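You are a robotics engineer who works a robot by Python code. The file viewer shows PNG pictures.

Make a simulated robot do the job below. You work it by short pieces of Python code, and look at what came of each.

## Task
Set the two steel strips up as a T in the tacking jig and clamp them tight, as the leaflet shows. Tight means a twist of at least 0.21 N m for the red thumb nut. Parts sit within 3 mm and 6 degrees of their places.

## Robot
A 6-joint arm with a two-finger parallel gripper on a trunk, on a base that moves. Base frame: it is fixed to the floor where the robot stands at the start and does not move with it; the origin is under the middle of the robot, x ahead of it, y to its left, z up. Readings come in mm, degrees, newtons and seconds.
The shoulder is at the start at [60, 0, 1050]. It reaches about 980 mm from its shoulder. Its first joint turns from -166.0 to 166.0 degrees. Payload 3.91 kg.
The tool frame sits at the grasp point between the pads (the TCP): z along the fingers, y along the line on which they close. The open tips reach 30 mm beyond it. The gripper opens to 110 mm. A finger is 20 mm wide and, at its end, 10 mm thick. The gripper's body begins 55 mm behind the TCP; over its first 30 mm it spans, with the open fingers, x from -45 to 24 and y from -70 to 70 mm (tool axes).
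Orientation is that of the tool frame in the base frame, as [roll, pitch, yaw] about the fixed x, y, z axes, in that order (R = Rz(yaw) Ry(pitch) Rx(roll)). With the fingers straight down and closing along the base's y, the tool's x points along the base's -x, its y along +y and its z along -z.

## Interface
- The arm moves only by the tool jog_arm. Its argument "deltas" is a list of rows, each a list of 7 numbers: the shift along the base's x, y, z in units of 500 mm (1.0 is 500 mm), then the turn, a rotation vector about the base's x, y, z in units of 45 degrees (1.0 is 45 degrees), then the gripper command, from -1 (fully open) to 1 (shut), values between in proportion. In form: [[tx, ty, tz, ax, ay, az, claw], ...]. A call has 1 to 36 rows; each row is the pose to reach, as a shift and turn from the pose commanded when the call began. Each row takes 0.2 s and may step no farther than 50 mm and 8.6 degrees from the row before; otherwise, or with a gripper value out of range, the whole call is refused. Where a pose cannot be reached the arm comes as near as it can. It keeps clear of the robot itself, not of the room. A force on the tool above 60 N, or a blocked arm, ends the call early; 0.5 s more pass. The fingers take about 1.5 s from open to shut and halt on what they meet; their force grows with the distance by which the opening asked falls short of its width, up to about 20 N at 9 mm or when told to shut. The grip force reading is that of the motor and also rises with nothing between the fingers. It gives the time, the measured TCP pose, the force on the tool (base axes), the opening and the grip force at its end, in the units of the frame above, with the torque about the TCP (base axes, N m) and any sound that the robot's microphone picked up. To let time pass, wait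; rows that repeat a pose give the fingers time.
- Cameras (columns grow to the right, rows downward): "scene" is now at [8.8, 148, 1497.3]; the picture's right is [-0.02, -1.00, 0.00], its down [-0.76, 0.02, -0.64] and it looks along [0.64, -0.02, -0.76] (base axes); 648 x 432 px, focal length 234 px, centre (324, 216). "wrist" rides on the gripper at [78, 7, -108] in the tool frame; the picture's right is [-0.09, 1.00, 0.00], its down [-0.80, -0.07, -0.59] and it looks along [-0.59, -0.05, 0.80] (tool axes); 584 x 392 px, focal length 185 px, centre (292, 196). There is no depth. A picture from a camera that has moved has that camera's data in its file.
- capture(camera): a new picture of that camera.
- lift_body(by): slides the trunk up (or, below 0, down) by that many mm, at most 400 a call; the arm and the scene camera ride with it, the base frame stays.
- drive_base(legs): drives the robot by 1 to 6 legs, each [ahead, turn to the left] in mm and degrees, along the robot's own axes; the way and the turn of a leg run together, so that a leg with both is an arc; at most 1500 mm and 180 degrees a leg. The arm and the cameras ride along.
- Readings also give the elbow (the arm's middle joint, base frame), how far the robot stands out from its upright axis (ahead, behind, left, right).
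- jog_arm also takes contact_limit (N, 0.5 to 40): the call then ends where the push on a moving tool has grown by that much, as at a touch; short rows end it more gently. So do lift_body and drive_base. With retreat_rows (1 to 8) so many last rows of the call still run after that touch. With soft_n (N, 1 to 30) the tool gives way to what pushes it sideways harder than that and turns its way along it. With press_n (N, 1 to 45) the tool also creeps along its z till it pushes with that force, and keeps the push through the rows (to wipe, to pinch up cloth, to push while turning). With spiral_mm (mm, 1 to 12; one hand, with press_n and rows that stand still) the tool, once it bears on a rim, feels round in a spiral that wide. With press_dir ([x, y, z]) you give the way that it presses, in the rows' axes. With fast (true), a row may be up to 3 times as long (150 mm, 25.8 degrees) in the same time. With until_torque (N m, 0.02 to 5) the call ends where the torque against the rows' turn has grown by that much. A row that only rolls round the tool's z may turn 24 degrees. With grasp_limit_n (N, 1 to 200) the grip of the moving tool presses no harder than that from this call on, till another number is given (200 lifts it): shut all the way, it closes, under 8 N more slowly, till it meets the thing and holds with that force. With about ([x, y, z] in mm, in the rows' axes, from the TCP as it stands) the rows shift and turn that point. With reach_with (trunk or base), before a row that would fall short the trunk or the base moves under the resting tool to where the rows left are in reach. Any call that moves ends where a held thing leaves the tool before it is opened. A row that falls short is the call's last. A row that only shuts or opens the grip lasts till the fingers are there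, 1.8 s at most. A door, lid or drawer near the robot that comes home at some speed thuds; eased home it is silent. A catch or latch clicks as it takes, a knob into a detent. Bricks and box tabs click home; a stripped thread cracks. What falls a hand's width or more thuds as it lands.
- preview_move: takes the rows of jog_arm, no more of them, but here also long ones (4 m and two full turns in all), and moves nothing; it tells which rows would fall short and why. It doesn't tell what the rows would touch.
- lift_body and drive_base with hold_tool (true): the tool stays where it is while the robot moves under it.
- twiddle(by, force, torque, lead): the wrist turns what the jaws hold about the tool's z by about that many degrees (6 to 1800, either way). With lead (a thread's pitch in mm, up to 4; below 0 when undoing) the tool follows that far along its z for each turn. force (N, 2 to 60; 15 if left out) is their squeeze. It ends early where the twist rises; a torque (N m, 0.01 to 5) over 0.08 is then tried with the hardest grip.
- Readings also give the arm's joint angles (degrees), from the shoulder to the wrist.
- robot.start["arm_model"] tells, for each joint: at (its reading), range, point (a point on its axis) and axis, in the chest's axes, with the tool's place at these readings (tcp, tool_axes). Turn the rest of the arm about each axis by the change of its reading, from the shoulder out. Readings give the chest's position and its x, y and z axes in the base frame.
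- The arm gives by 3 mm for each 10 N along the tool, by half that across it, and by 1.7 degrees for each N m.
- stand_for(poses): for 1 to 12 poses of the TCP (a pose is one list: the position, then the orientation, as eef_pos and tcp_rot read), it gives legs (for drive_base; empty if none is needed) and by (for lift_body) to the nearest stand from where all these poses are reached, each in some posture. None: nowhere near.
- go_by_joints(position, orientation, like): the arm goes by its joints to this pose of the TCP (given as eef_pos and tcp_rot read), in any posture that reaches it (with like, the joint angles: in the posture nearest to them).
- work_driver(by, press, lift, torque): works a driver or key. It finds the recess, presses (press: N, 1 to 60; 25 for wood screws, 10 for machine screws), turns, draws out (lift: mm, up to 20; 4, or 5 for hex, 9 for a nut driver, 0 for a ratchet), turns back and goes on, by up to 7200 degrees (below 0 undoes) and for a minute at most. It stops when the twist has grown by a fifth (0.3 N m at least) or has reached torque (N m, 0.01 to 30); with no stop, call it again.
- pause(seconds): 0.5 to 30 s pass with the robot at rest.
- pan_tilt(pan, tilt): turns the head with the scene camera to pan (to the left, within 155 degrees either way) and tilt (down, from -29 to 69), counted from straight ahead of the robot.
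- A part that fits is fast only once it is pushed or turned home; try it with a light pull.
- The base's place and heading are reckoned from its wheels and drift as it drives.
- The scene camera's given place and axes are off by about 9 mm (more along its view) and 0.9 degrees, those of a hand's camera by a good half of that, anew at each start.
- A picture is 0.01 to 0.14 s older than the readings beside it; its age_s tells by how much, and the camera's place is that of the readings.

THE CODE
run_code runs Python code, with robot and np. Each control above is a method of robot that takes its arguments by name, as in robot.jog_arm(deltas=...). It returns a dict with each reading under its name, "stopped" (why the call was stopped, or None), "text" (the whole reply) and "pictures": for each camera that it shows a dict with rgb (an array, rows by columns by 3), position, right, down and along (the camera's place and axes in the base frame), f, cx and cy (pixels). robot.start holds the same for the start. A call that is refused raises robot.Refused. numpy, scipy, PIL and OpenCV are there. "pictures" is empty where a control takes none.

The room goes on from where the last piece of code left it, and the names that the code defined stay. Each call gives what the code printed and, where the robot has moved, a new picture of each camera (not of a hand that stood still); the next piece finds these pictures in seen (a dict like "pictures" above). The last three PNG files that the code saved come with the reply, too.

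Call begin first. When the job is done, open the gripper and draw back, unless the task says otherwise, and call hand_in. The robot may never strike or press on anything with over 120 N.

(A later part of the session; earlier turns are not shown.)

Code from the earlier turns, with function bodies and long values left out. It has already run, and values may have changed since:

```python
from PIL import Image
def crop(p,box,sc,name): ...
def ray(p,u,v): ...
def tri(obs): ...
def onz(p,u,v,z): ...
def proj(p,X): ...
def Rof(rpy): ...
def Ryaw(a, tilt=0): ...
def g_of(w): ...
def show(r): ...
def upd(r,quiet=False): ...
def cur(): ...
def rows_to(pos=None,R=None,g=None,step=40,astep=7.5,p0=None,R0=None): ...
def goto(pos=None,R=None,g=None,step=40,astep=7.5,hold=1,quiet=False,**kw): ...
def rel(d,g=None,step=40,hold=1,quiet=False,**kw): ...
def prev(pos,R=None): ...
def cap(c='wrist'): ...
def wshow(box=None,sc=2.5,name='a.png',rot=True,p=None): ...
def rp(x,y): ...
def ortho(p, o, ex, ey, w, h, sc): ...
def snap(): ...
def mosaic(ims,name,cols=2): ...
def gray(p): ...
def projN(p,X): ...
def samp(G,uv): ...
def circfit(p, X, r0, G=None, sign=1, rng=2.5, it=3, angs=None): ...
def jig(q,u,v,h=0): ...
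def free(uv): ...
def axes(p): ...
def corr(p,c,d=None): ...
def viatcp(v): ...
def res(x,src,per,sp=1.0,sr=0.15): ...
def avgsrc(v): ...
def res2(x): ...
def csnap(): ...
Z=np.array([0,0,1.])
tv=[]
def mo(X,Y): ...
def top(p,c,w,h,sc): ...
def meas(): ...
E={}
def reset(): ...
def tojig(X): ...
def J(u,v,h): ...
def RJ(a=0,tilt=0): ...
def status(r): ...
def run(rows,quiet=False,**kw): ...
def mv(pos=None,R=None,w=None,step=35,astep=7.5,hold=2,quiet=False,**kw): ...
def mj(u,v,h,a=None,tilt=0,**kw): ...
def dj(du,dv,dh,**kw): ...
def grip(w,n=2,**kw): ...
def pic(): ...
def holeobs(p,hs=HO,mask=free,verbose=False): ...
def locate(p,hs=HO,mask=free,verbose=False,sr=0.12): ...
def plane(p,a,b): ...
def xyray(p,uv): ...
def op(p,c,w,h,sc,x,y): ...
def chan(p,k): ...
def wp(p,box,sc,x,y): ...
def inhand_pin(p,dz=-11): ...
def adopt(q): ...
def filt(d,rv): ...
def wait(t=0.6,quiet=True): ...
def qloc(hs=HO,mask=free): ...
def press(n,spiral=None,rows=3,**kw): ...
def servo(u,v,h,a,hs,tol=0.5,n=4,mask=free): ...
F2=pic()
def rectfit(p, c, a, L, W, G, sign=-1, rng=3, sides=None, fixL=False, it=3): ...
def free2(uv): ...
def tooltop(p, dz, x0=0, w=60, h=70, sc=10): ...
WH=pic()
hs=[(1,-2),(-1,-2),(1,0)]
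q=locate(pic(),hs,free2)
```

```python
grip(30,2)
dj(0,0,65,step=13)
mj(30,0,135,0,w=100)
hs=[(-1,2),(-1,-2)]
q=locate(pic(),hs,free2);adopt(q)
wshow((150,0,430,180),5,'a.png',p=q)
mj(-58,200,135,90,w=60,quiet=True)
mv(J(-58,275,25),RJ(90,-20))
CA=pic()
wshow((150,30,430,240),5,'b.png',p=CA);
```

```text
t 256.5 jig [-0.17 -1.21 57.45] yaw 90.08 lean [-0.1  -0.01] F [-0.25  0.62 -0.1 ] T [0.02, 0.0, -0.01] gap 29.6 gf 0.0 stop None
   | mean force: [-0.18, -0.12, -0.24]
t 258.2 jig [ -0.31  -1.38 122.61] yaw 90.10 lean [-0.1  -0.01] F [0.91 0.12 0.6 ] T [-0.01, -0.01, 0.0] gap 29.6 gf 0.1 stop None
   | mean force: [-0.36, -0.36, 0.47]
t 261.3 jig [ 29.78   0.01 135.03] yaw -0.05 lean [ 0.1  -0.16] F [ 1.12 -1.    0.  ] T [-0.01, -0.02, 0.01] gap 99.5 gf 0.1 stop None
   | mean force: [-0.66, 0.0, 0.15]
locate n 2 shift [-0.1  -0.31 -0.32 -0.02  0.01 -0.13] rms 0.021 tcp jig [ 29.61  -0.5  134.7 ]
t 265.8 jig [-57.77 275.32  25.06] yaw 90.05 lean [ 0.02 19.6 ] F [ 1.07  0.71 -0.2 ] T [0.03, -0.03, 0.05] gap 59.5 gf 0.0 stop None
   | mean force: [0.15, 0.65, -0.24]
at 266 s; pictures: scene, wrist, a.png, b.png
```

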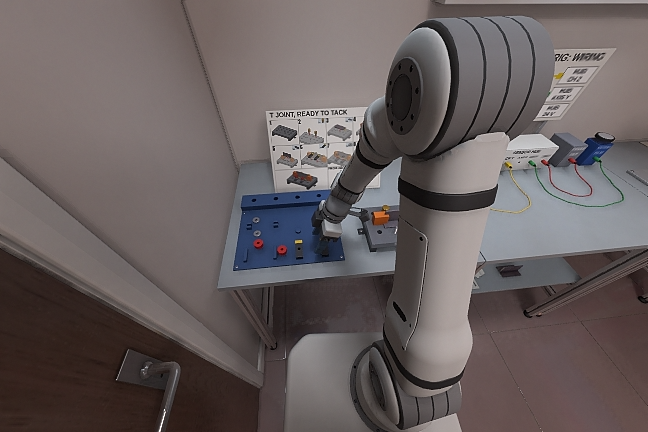

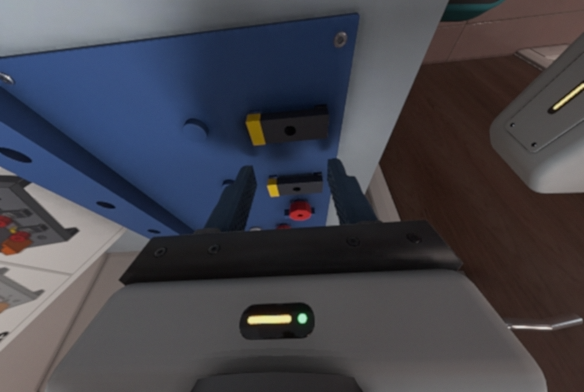

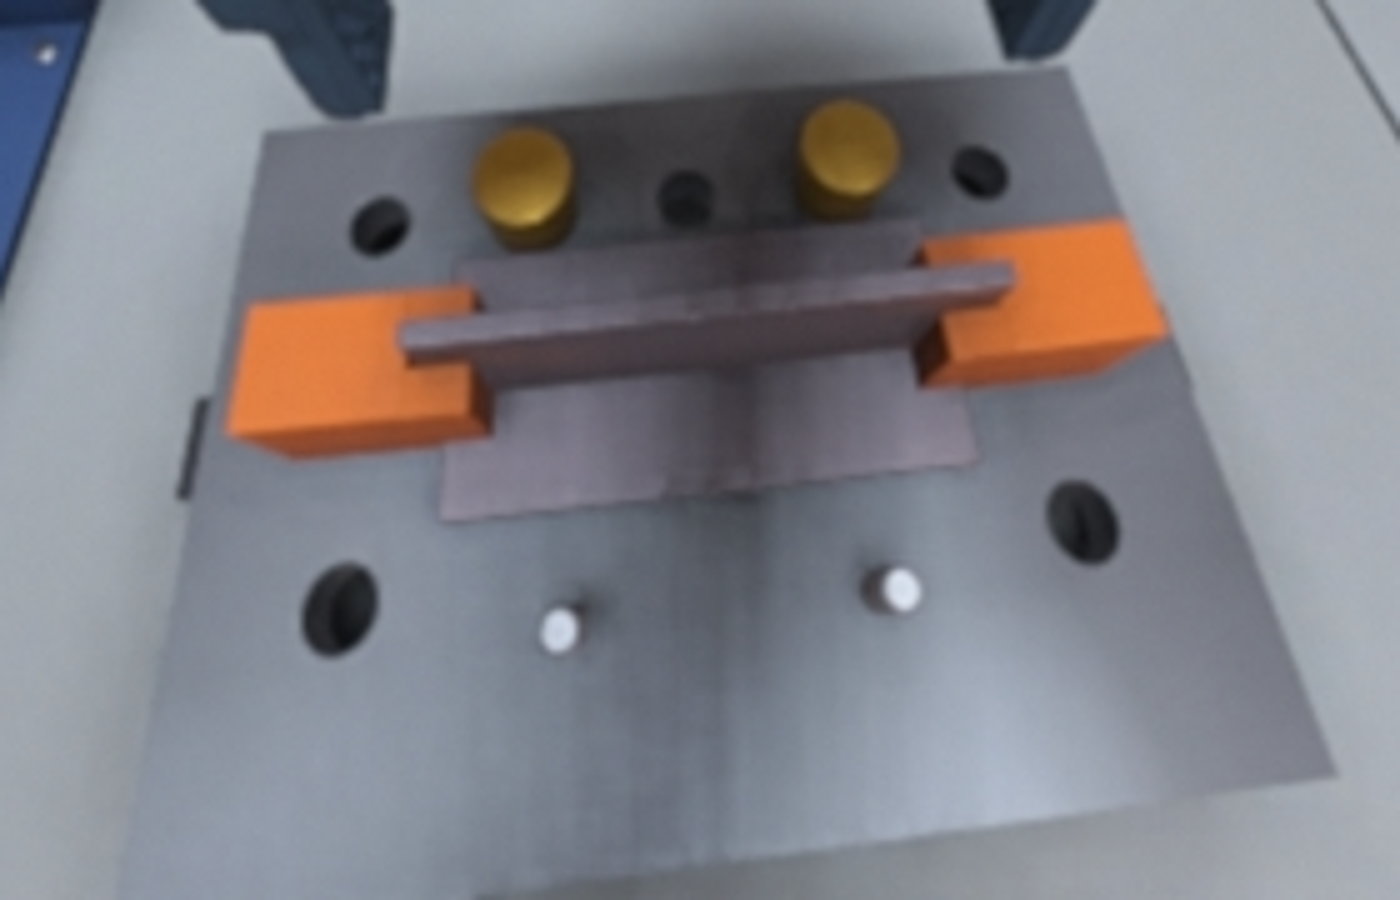

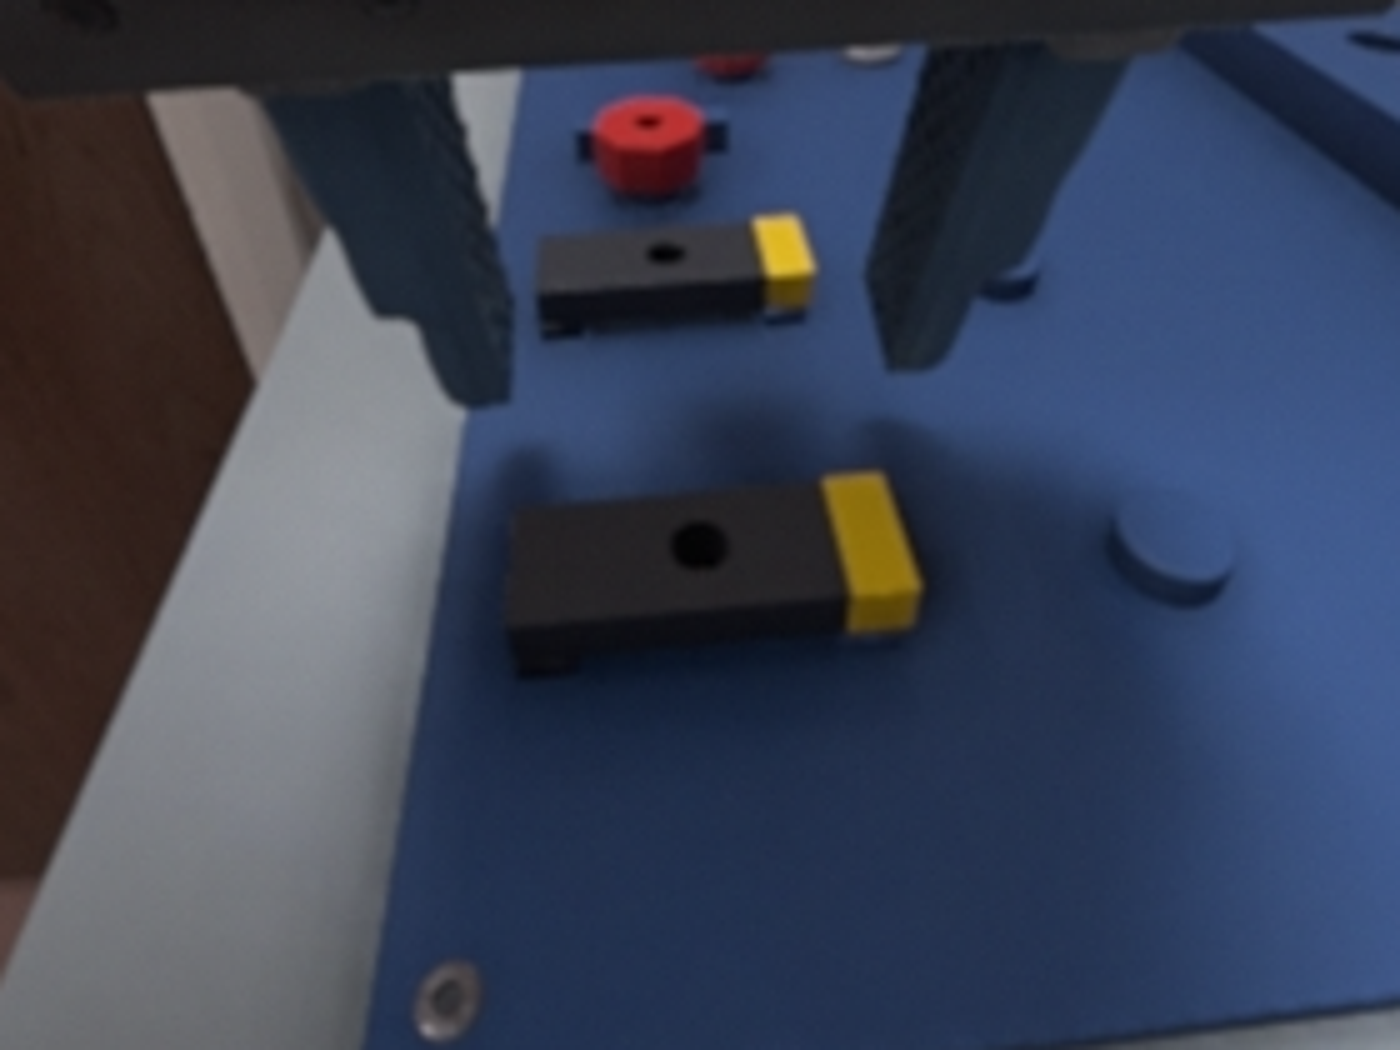

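```python
mv(J(-58,260,70),RJ(90),quiet=True)
mj(-58.8,259.4,70,0,w=40,quiet=True)
mj(-58.8,259.4,30,0)
p=pic()
X,rr,e=circfit(p,J(-58.8,259.4,-24),5,sign=1,rng=2.5);print('hole',tojig(X),rr,e,'rel',tojig(X)-tojig(p['tcp']))
X2,rr,e=circfit(F2,J(-58.8,259.4,-24),5,sign=1,rng=2.5);print('hole',tojig(X2),rr,e)
X3,rr,e=circfit(CA,J(-58.8,259.4,-24),5,sign=1,rng=2.5);print('hole',tojig(X3),rr,e)
Xt,e=tri([(p,*proj(p,X)),(F2,*proj(F2,X2)),(CA,*proj(CA,X3))]);print(tojig(Xt),e)
Image.fromarray(top(p,J(-58.8,300,-24),140,90,9)).save('a.png')
```

```text
t 270.9 jig [-58.87 259.38  30.32] yaw -0.02 lean [ 0.01 -0.02] F [0.82 0.23 0.5 ] T [-0.02, 0.02, 0.04] gap 39.6 gf 0.1 stop None
   | mean force: [-0.36, 0.41, -0.5]
hole [-59.38 260.   -24.  ] 4.500955703049031 0.12075474672500477 rel [ -0.5    0.62 -54.32]
hole [-60.39 259.51 -24.  ] 4.700729681520297 0.09493655179921053
hole [-60.27 259.87 -24.  ] 4.427615090338679 0.08671493151116226
[-60.   259.73 -23.55] [0.5 0.3 0.3]
at 271 s; pictures: scene, wrist, a.png
```

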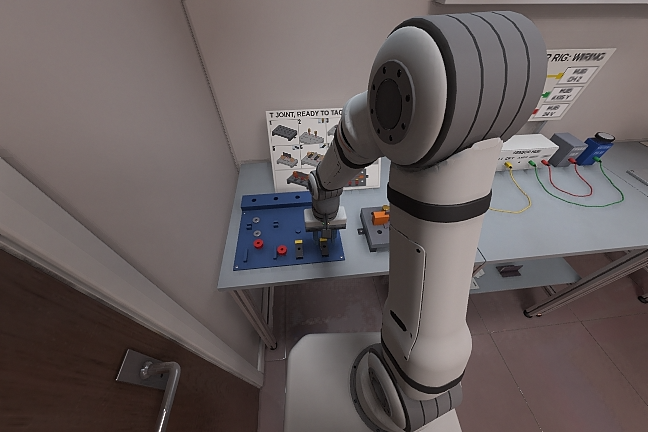

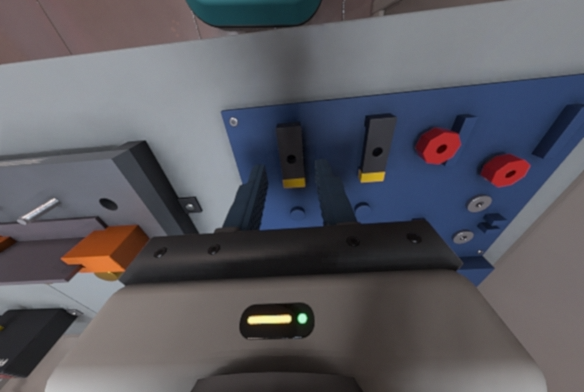

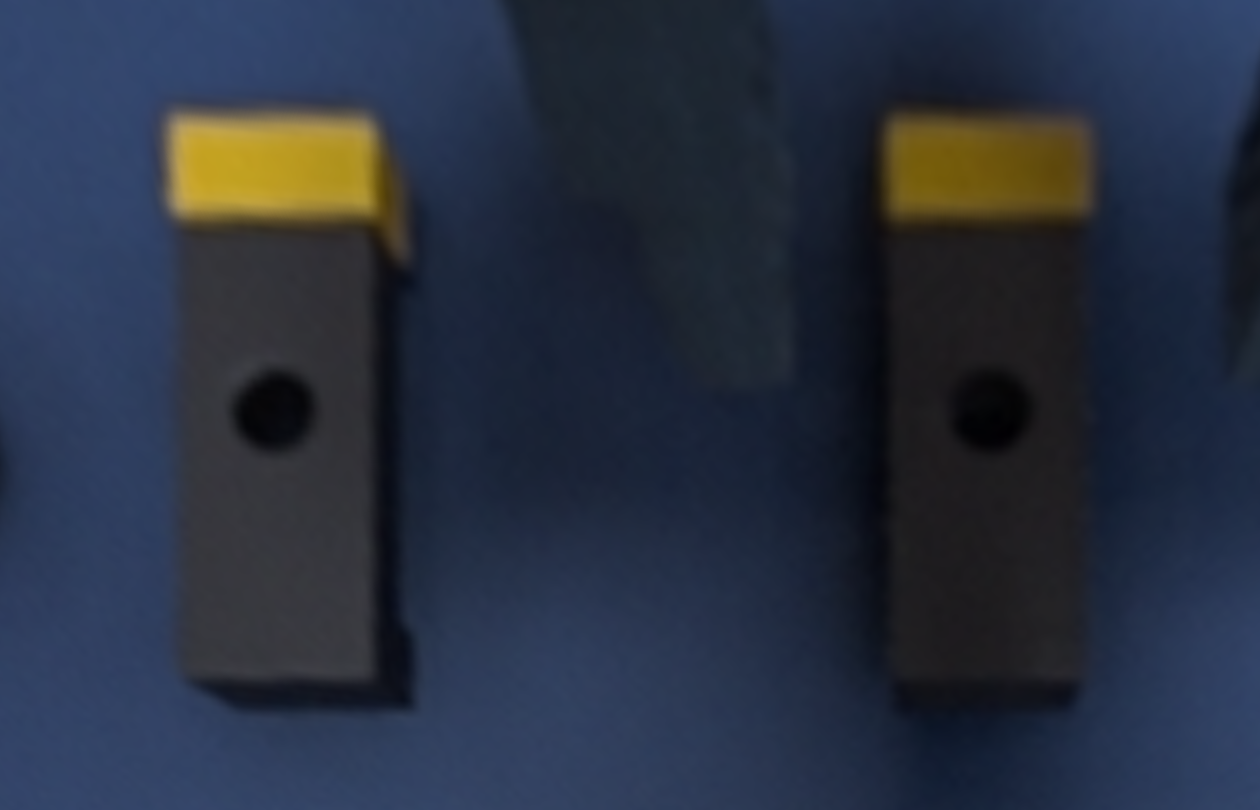

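```python
def toolrel(p,X): return p['R'].inv().apply(X-p['tcp'])
def pick_clamp(u,v):
    r=mj(u,v,-3.5,0,step=6,contact_limit=4);assert not r['stopped']
    p=pic();X,rr,e=circfit(p,J(u,v,-23.7),4.7,sign=1,rng=2.5);d=tojig(X)-tojig(p['tcp']);print('hole rel',d,rr,e)
    assert np.abs(d[:2]).max()<3
    if np.abs(d[:2]).max()>1.0: dj(d[0],d[1],0)
    grip(0,3)
    dz=tojig(E['p'])[2]+23.7
    r=dj(0,0,15,step=4);r=dj(0,0,30,step=10)
    p=pic();X,rr,e=circfit(p,p['tcp']-dz*Z,4.7,sign=1,rng=2.5);t=toolrel(p,X);print('hole in tool',t,rr,e)
    Image.fromarray(tooltop(p,dz,0,60,80,10)).save('a.png')
    return t
tc=pick_clamp(-59.7,259.9)
```

```text
t 272.8 jig [-60.1  259.93  -3.61] yaw -0.02 lean [-0.02 -0.03] F [ 0.33 -0.83  0.7 ] T [-0.01, 0.01, -0.01] gap 39.6 gf 0.1 stop None
   | mean force: [0.05, -0.36, -0.03]
hole rel [  0.54  -0.6  -20.09] 4.443191972898132 0.14846532857496023
t 273.9 jig [-60.27 259.97  -3.72] yaw -0.04 lean [-0.03 -0.05] F [-0.98  0.29  0.  ] T [0.0, -0.02, 0.0] gap 21.6 gf 20.1 stop None
   | mean force: [0.24, -0.12, -0.27]
t 275.2 jig [-60.18 259.71  11.36] yaw -0.04 lean [-0.03 -0.07] F [-0.16  0.42 -0.7 ] T [0.02, -0.02, -0.01] gap 21.6 gf 19.8 stop None
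   | mean force: [-0.2, 0.13, -0.98]
t 276.3 jig [-60.11 259.65  41.06] yaw -0.05 lean [-0.01 -0.08] F [-0.44  0.74 -1.3 ] T [0.02, -0.02, 0.0] gap 21.6 gf 19.5 stop None
   | mean force: [0.22, 0.04, -0.67]
hole in tool [-2.34 -0.28 19.98] 3.017089332241601 0.337435798941962
at 276 s; pictures: scene, wrist, a.png
```

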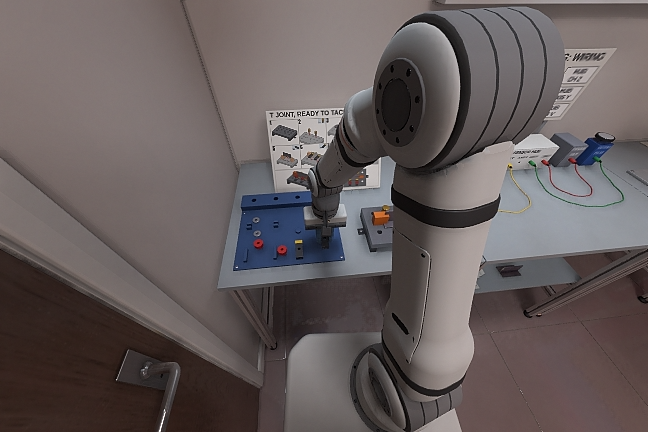

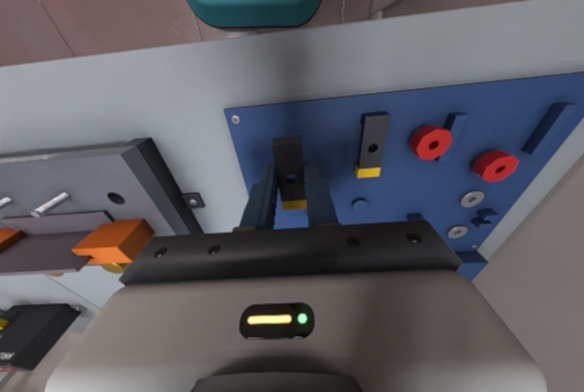

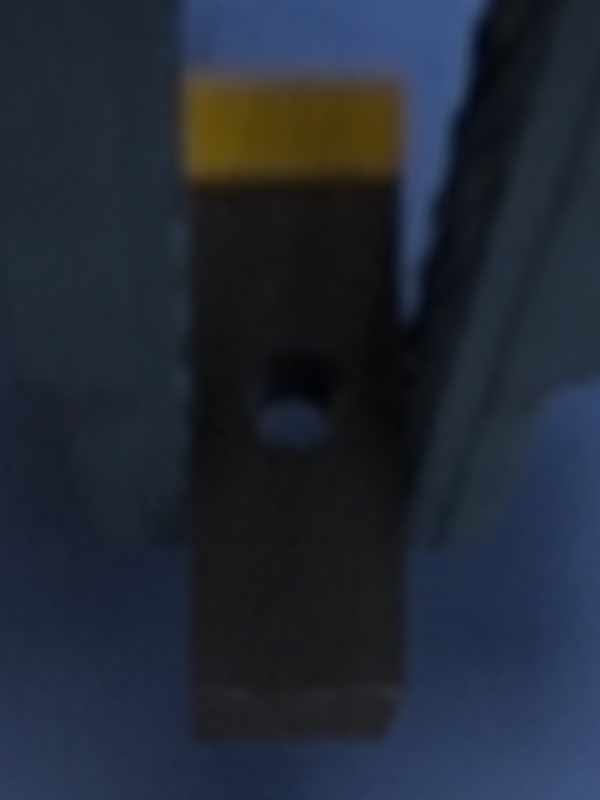

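```python
mj(-60,259,115,0,quiet=True)
mj(-48.3,-32.3,115,0,step=25,quiet=True)
mj(-48.3,-32.3,72,0,step=12)
def free3(uv):
    u,v=uv
    return 8<v<218 and 8<u<576 and not (225<u<355 and v>130)
hs=[(-1,2),(-1,-2),(1,2),(1,-2)]
q=locate(pic(),hs[:2],free3,verbose=True);adopt(q)
X,rr,e=circfit(q,J(-48,32,27.9),3.5,sign=-1,rng=2);print('stud',tojig(X),rr,e)
wshow((150,40,450,240),5,'a.png',p=q);
```

```text
t 281.7 jig [-47.83 -32.28  72.28] yaw 0.01 lean [0.   0.04] F [ 0.86  0.63 -0.1 ] T [-0.03, 0.01, 0.03] gap 21.6 gf 20.6 stop None
   | mean force: [0.22, 0.35, -1.31]
(-1, 2) [-40.35  78.31   0.  ] 7.66 0.11
locate n 1 shift [-0.04  1.16  0.5   0.05 -0.01  0.02] rms 0.008 tcp jig [-47.75 -31.01  72.79]
stud [-47.83  32.13  27.9 ] 2.9129412114069173 0.1399911483435626
at 282 s; pictures: scene, wrist, a.png
```

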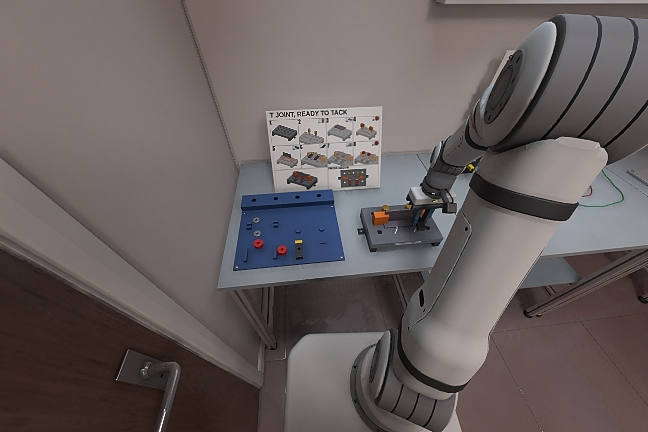

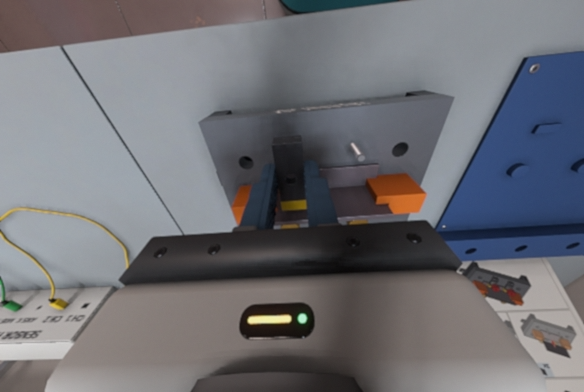

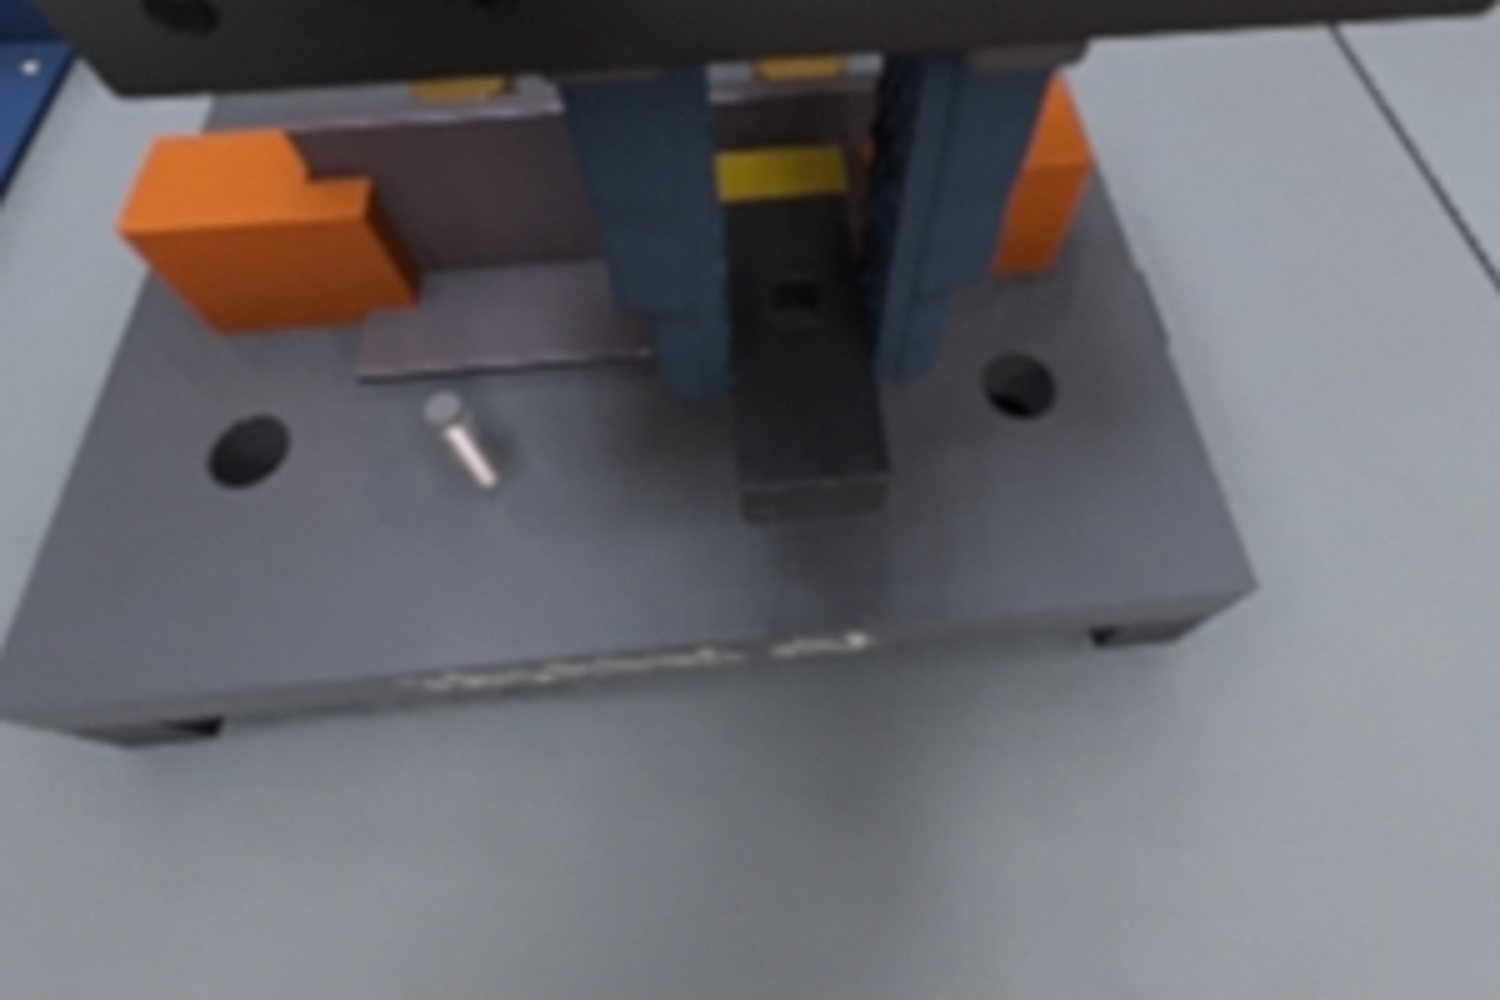

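```python
hs=[(-1,2),(-1,-2)]
q=servo(-48.3,-32.3,61,0,hs,tol=0.45,mask=free2,n=5)
r=mj(-48.3,-32.3,32,step=1.5,contact_limit=3,hold=0)
q=locate(pic(),hs,free2);adopt(q)
wshow((150,40,450,240),5,'a.png',p=q);
```

```text
servo err [ 0.45 -0.35  0.09]
t 283.9 jig [-48.12 -32.88  57.44] yaw 0.03 lean [-0.01  0.08] F [ 0.04  0.4  -1.4 ] T [0.0, -0.03, 0.03] gap 21.6 gf 20.2 stop stopped in row 5: the force on the tool changed by as much as was asked; the commanded pose now lies on the row's line, as far along as the tool got
   | stopped in row 5: the force on the tool changed by as much as was asked; the commanded pose now lies on the row's line, as far along as the tool got
locate n 2 shift [ 0.28 -0.38 -0.67 -0.01  0.   -0.05] rms 0.011 tcp jig [-47.89 -33.37  56.76]
at 284 s; pictures: scene, wrist, a.png
```

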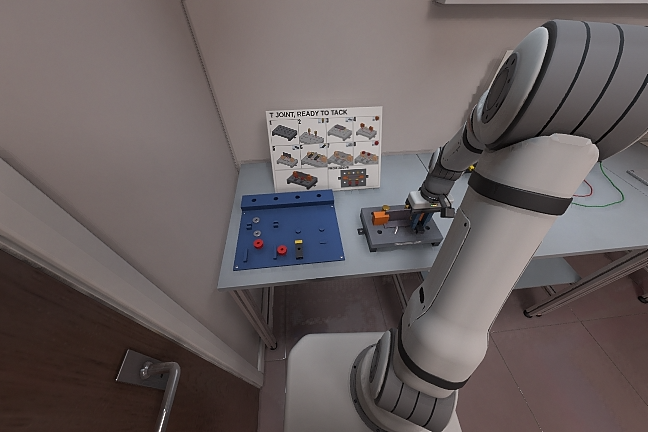

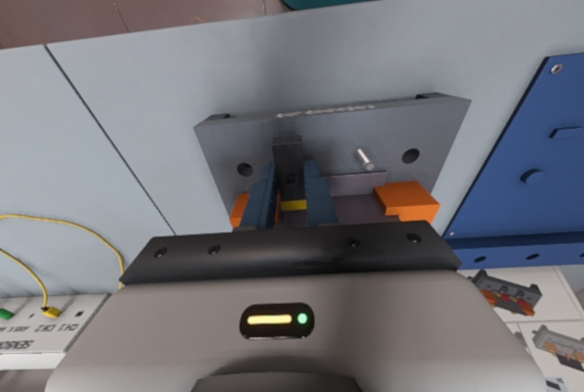

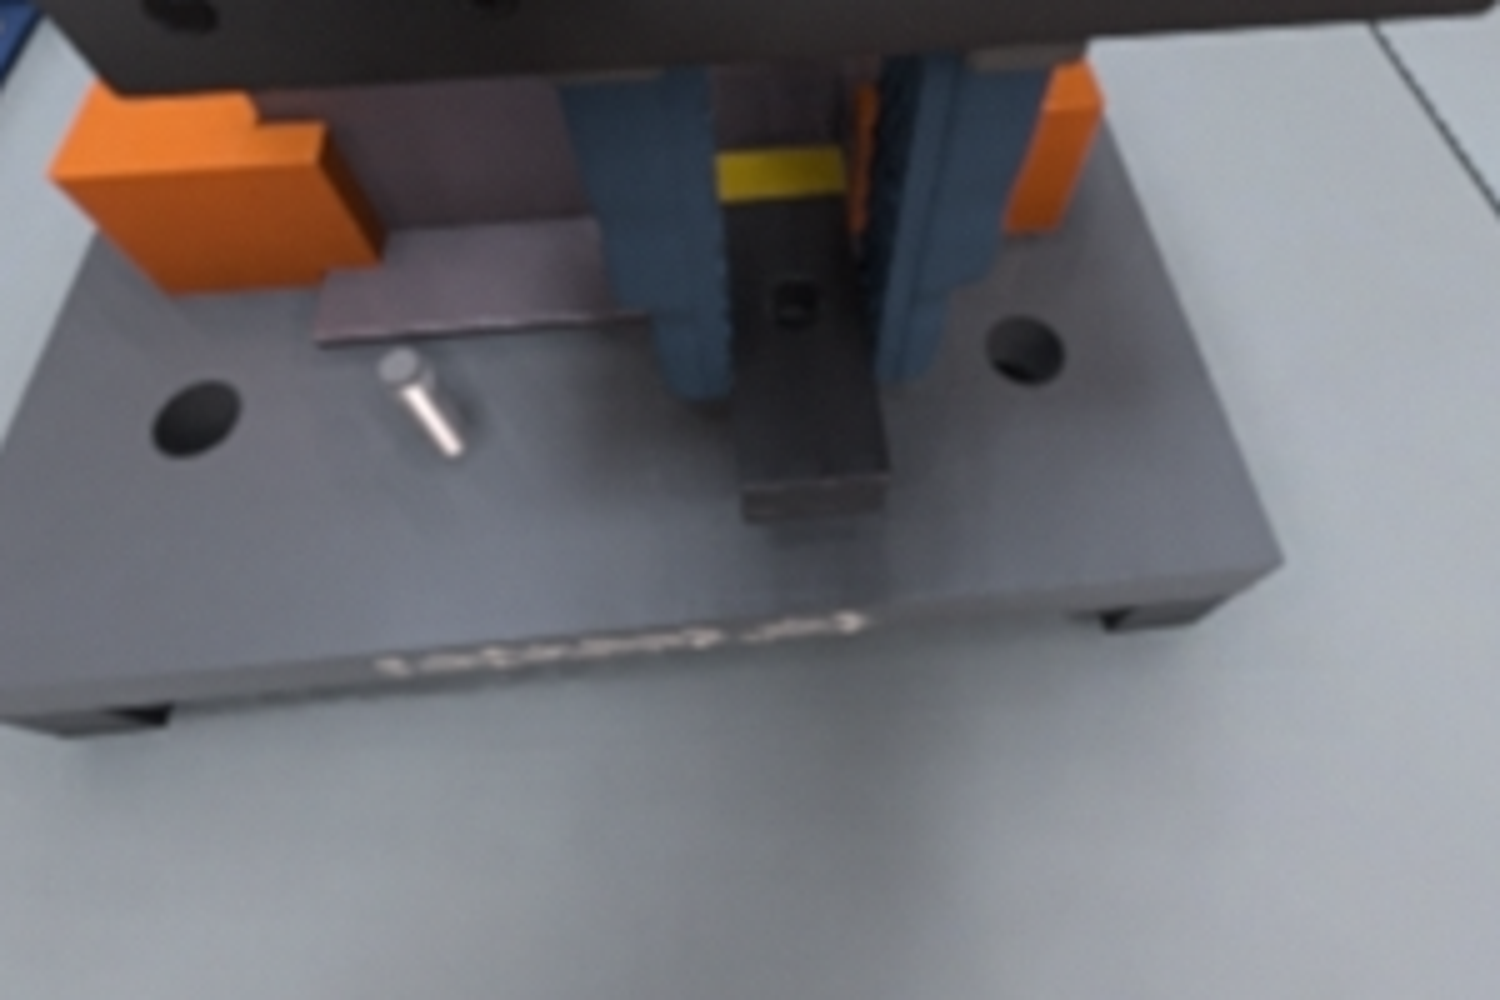

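```python
q=servo(-48.2,-32.1,57,0,hs,tol=0.45,mask=free2,n=3)
r=mj(-48.2,-32.1,32,step=1.5,contact_limit=3.5,hold=0)
q=locate(pic(),hs,free2);adopt(q)
if tojig(E['p'])[2]>40:
    press(7,2);q=locate(pic(),hs,free2);adopt(q)
wshow((150,40,450,240),5,'a.png',p=q);
```

```text
servo err [-0.7  -0.1   0.47]
  servo err [ 0.31 -0.16 -0.14]
t 289.1 jig [-48.02 -32.31  35.59] yaw 0.02 lean [-0.    0.11] F [ 0.13  0.39 -1.1 ] T [0.06, 0.01, 0.0] gap 21.6 gf 20.0 stop stopped in row 17: the force on the tool changed by as much as was asked; the commanded pose now lies on the row's line, as far along as the tool got
   | stopped in row 17: the force on the tool changed by as much as was asked; the commanded pose now lies on the row's line, as far along as the tool got
locate n 2 shift [ 0.12  0.74 -0.14  0.03 -0.    0.01] rms 0.004 tcp jig [-47.83 -31.52  35.45]
at 289 s; pictures: scene, wrist, a.png
```

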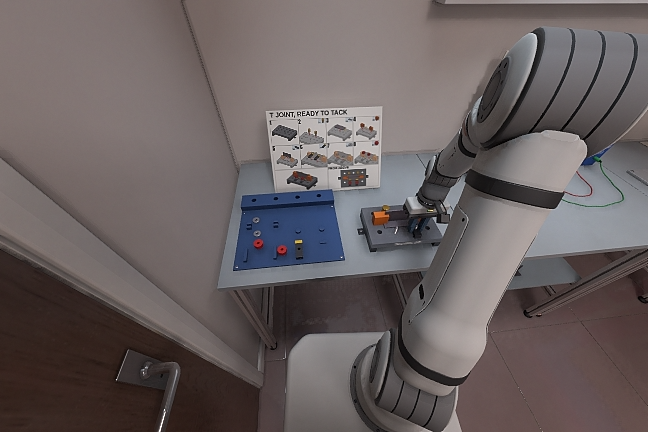

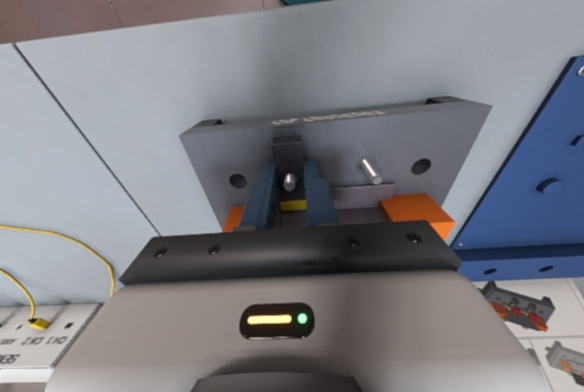

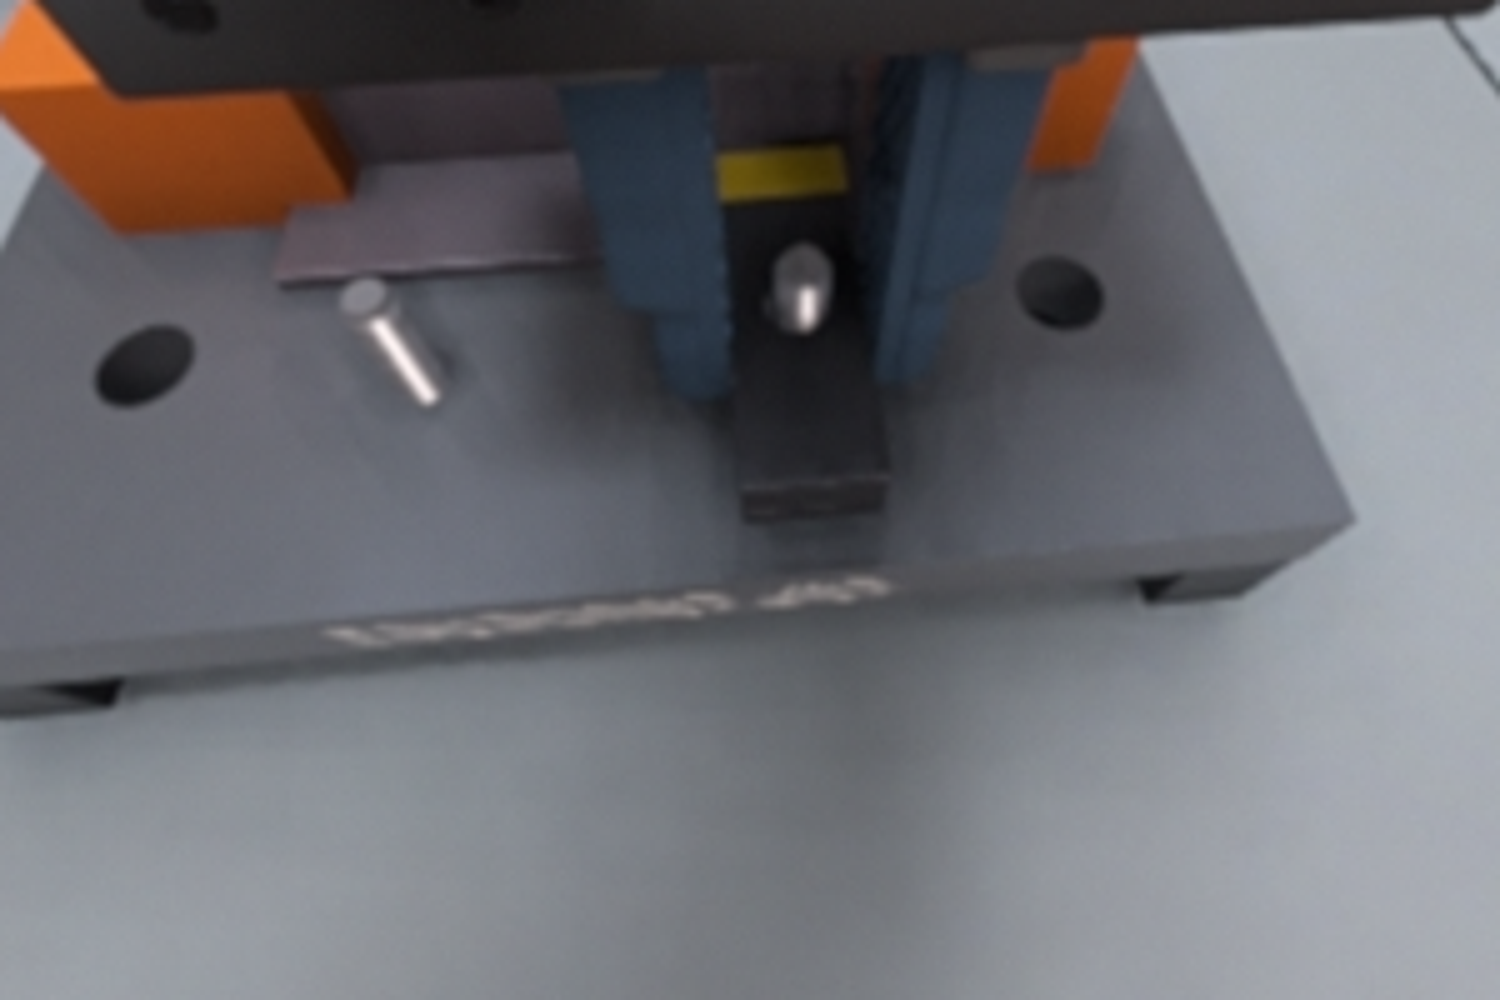

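```python
grip(32,2)
dj(0,0,75,step=15)
mj(-59.7,339.8,110,0,quiet=True)
mj(-59.7,339.8,30,0)
p=pic()
X,rr,e=circfit(p,J(-59.7,339.8,-23.7),4.7,sign=1,rng=2.5);print('hole',tojig(X),rr,e,'rel',tojig(X)-tojig(p['tcp']))
assert e<0.3
tc=pick_clamp(*tojig(X)[:2])
```

```text
t 289.9 jig [-47.94 -31.57  35.47] yaw 0.02 lean [-0.    0.14] F [ 0.08 -1.31 -0.7 ] T [-0.01, -0.01, 0.01] gap 32.3 gf 0.0 stop None
   | mean force: [0.03, 0.15, -0.1]
t 291.3 jig [-47.82 -31.72 109.98] yaw 0.01 lean [0.   0.13] F [ 0.28 -0.23 -0.2 ] T [-0.01, 0.01, 0.04] gap 32.3 gf 0.1 stop None
   | mean force: [0.0, 0.45, 0.18]
t 295.5 jig [-60.02 339.33  30.45] yaw -0.00 lean [-0.   -0.03] F [-0.03 -0.3   0.5 ] T [-0.01, 0.01, 0.03] gap 32.3 gf 0.0 stop None
   | mean force: [0.31, -0.04, -0.45]
hole [-59.49 340.42 -23.7 ] 4.469134062130037 0.1463271928774395 rel [  0.53   1.1  -54.15]
t 297.4 jig [-61.89 339.1   -1.77] yaw -0.00 lean [-0.02 -0.05] F [ 0.57 -0.35  1.2 ] T [-0.01, 0.03, 0.02] gap 32.3 gf 0.1 stop None
   | mean force: [-0.23, -0.08, 0.02]
hole rel [  2.13   0.35 -21.93] 4.592435734654194 0.16604876683811895
t 298.1 jig [-59.51 339.38  -1.36] yaw 0.01 lean [-0.02 -0.05] F [-0.09  0.11 -0.8 ] T [0.03, 0.03, -0.05] gap 32.3 gf 0.0 stop None
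   | mean force: [0.03, -0.38, 0.24]
t 299.3 jig [-59.36 339.37  -1.31] yaw 0.01 lean [-0.02 -0.05] F [0.55 0.55 0.3 ] T [0.06, -0.02, 0.01] gap 21.4 gf 20.0 stop None
   | mean force: [-0.05, -0.1, 0.1]
t 300.6 jig [-59.32 339.54  13.55] yaw 0.02 lean [-0.02 -0.05] F [-0.04 -0.4  -1.7 ] T [0.02, -0.02, 0.01] gap 21.4 gf 20.4 stop None
   | mean force: [0.0, 0.3, -0.57]
t 301.7 jig [-59.74 339.42  43.42] yaw 0.01 lean [-0.01 -0.07] F [ 0.38 -0.23 -1.  ] T [-0.01, 0.0, -0.01] gap 21.4 gf 20.3 stop None
   | mean force: [0.12, -0.37, -0.58]
hole in tool [-2.59 -0.03 22.39] 3.3381386747801076 0.2744558960982459
at 302 s; pictures: scene, wrist, a.png
```

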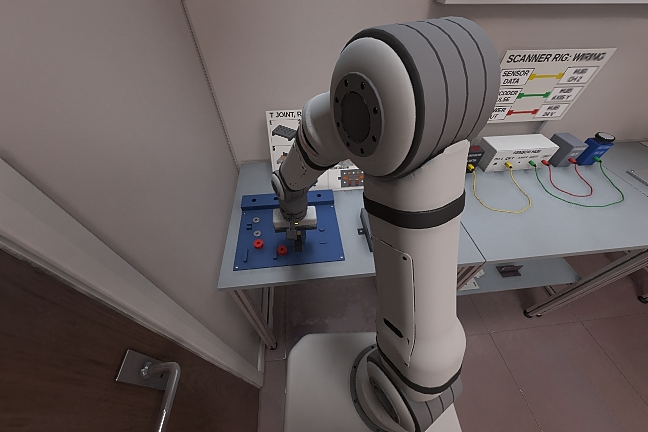

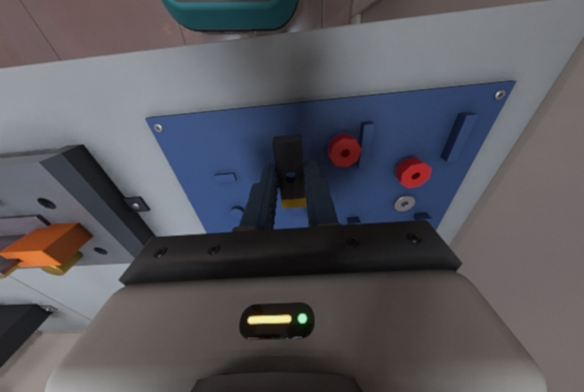

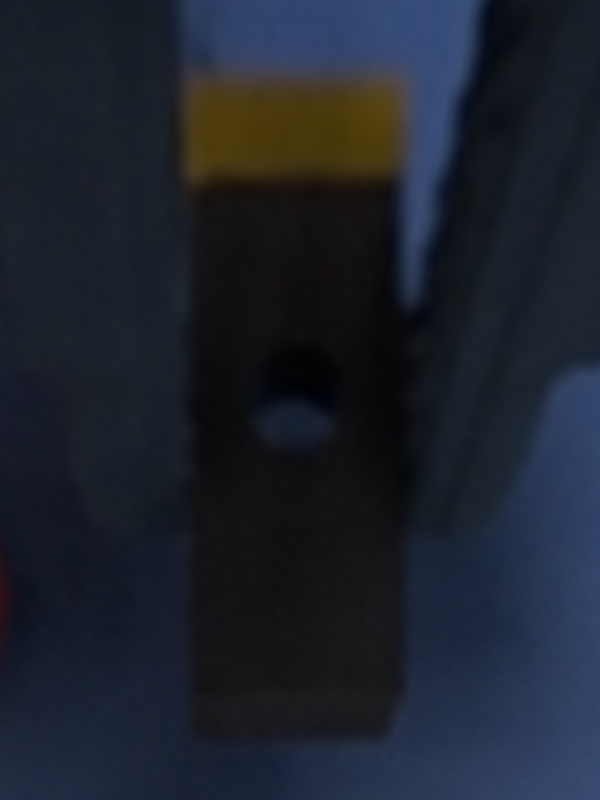

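```python
mj(-60,339,115,0,quiet=True)
mj(-48.2,31.8,115,0,step=25,quiet=True)
mj(-48.2,31.8,72,0,step=12,quiet=True)
q=locate(pic(),hs,free2);adopt(q)
q=servo(-48.2,31.8,63,0,hs,tol=0.45,mask=free2,n=5)
def lower_on(u,v,hseat,a=0,hs=hs,lim=3.5,tries=3):
    for i in range(tries):
        r=mj(u,v,hseat-4,a,step=1.5,contact_limit=lim,hold=0)
        q=locate(pic(),hs,free2);adopt(q);h=tojig(E['p'])[2]
        if h<hseat+2.5: return q
        if i<tries-1: servo(u,v,h+0.3,a,hs,tol=0.4,mask=free2,n=3)
    return q
q=lower_on(-48.2,31.8,37.5)
wshow((130,40,430,240),5,'a.png',p=q);
```

```text
locate n 2 shift [-0.87  0.67  0.1  -0.01  0.02  0.11] rms 0.024 tcp jig [-49.5   32.97  71.86]
  servo err [ 0.08 -0.43 -0.35]
t 311.5 jig [-47.88  31.05  44.94] yaw 0.05 lean [-0.02 -0.05] F [-0.76  0.47 -1.6 ] T [0.0, -0.02, 0.01] gap 21.4 gf 19.8 stop stopped in row 15: the force on the tool changed by as much as was asked; the commanded pose now lies on the row's line, as far along as the tool got
   | stopped in row 15: the force on the tool changed by as much as was asked; the commanded pose now lies on the row's line, as far along as the tool got
locate n 2 shift [ 0.11  0.28  0.18 -0.01 -0.01  0.04] rms 0.009 tcp jig [-47.72  31.35  45.13]
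  servo err [ 0.48 -0.45 -0.32]
  servo err [ 0.22  0.92 -0.71]
  servo err [-0.78 -0.1   0.5 ]
t 315.8 jig [-47.33  32.25  36.87] yaw 0.05 lean [ 0.02 -0.1 ] F [-0.52 -0.25  1.6 ] T [-0.01, 0.02, 0.0] gap 21.4 gf 20.0 stop stopped in row 8: the force on the tool changed by as much as was asked; the commanded pose now lies on the row's line, as far along as the tool got
   | stopped in row 8: the force on the tool changed by as much as was asked; the commanded pose now lies on the row's line, as far along as the tool got
locate n 2 shift [-0.52  0.39  0.57  0.01  0.01  0.  ] rms 0.007 tcp jig [-47.82  32.7   37.43]
at 316 s; pictures: scene, wrist, a.png
```

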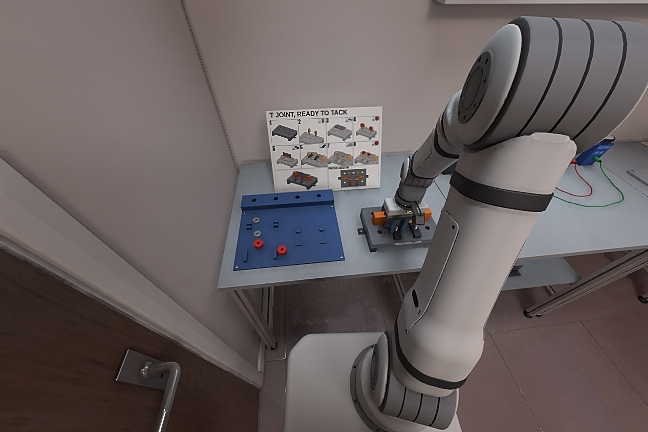

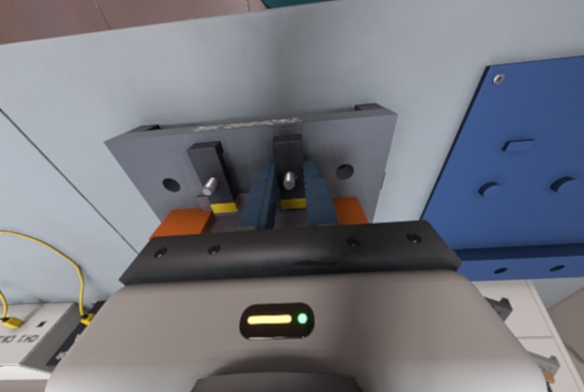

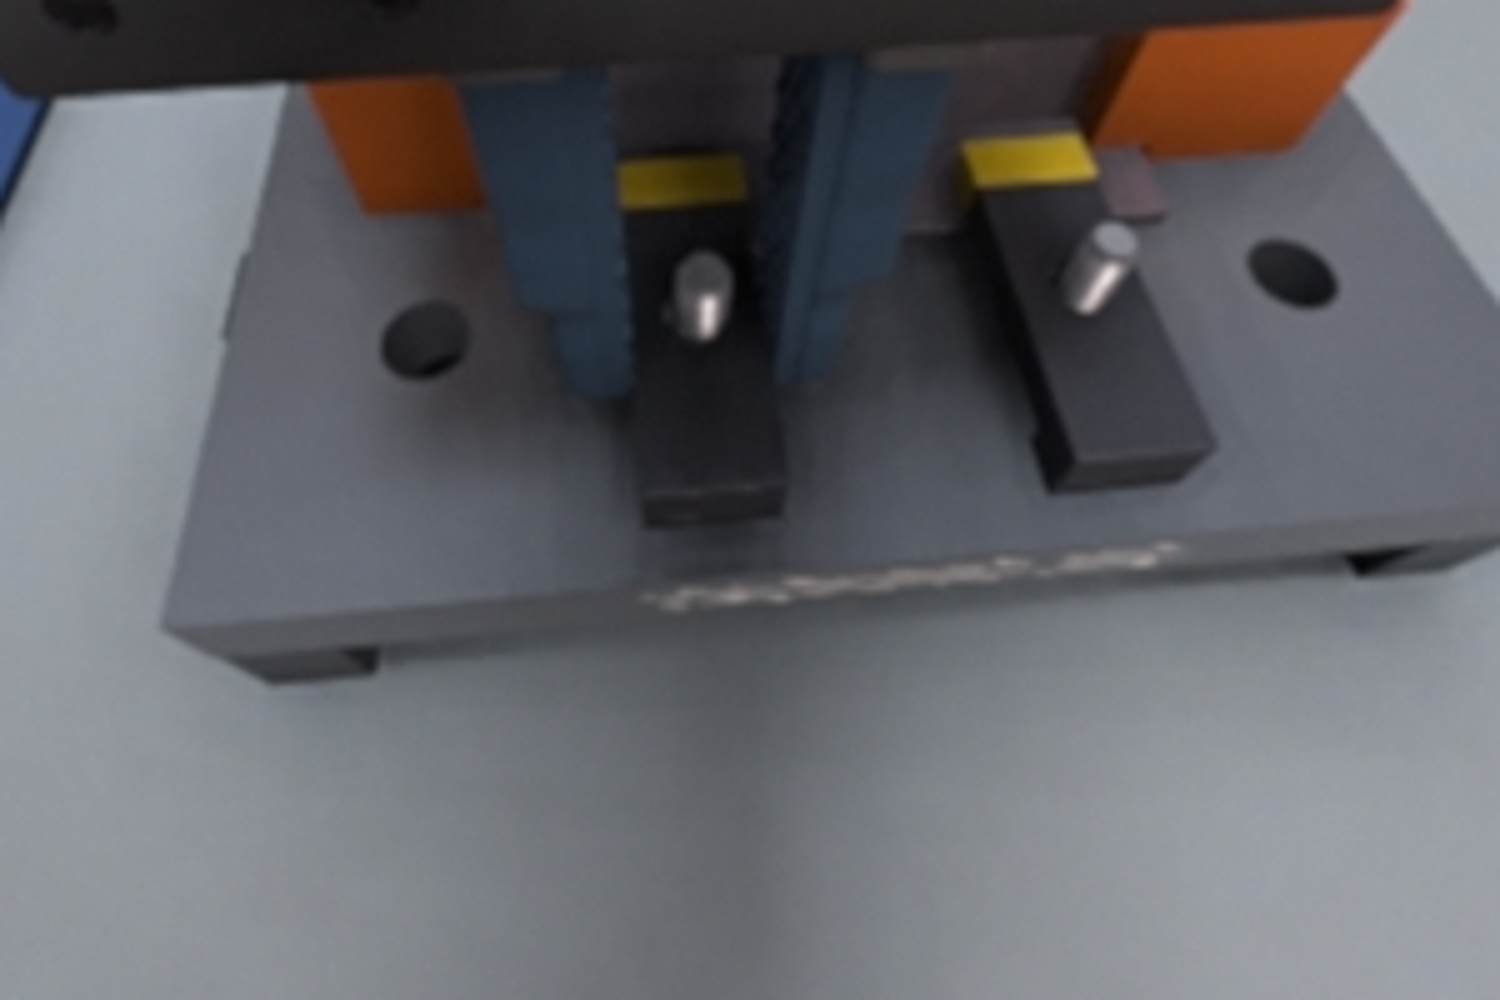

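```python
grip(32,2)
dj(0,0,75,step=15)
mj(24.5,476.3,110,0,w=42,quiet=True)
mj(24.5,476.3,20,0)
p=pic();WS=p
for c in [(24.5,476.3),(84.4,483.5)]:
    ob=[]
    for pp in (p,WH,tv[3],tv[4]):
        X,rr,e=circfit(pp,J(*c,-35),13,G=chan(pp,'R'),sign=-1,rng=2.5)
        X2,r2,e2=circfit(pp,X,4.5,G=chan(pp,'R'),sign=1,rng=2)
        print(tojig(X),round(rr,2),round(e,2),tojig(X2),round(r2,2),round(e2,2))
        if e<0.3: ob.append((pp,*proj(pp,X)))
    X,e=tri(ob);print('->',tojig(X),e)
wshow((200,90,390,230),7,'a.png',p=p);
```

```text
t 316.8 jig [-47.76  32.65  37.34] yaw 0.06 lean [ 0.01 -0.1 ] F [-0.27  0.33 -0.1 ] T [-0.01, 0.03, 0.01] gap 32.2 gf 0.0 stop None
   | mean force: [-0.13, 0.13, 0.4]
t 318.7 jig [-48.08  32.41 112.51] yaw 0.08 lean [ 0.03 -0.09] F [-0.71 -0.14  0.7 ] T [0.01, -0.02, -0.02] gap 32.2 gf 0.1 stop None
   | mean force: [0.24, -0.44, 0.21]
t 323.3 jig [ 22.56 478.86  18.96] yaw -0.07 lean [0.03 0.13] F [ 0.11  0.09 -0.2 ] T [-0.02, -0.03, 0.01] gap 42.6 gf 0.1 stop None
   | mean force: [-0.08, 0.42, -0.48]
[ 24.43 475.99 -35.  ] 12.42 0.13 [ 24.72 476.06 -35.  ] 3.9 0.14
[ 23.72 476.51 -35.  ] 12.36 0.26 [ 23.59 476.54 -35.  ] 3.67 0.18
[ 24.1  475.76 -35.  ] 12.0 0.24 [ 24.19 475.7  -35.  ] 4.28 0.12
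[ 22.96 476.72 -35.  ] 12.38 0.26 [ 23.17 476.8  -35.  ] 4.2 0.13
-> [ 23.71 475.89 -33.85] [0.2 0.1 0.6 0.7]
[ 85.21 484.13 -35.  ] 12.49 0.25 [ 85.1  484.04 -35.  ] 3.81 0.32
[ 84.27 484.54 -35.  ] 12.49 0.26 [ 84.39 484.35 -35.  ] 3.49 0.22
[ 84.65 483.74 -35.  ] 12.12 0.18 [ 84.72 483.86 -35.  ] 4.07 0.2
[ 83.86 484.75 -35.  ] 12.29 0.21 [ 83.88 484.92 -35.  ] 3.97 0.28
-> [ 84.16 483.88 -33.85] [0.3 0.1 0.6 0.4]
at 323 s; pictures: scene, wrist, a.png
```

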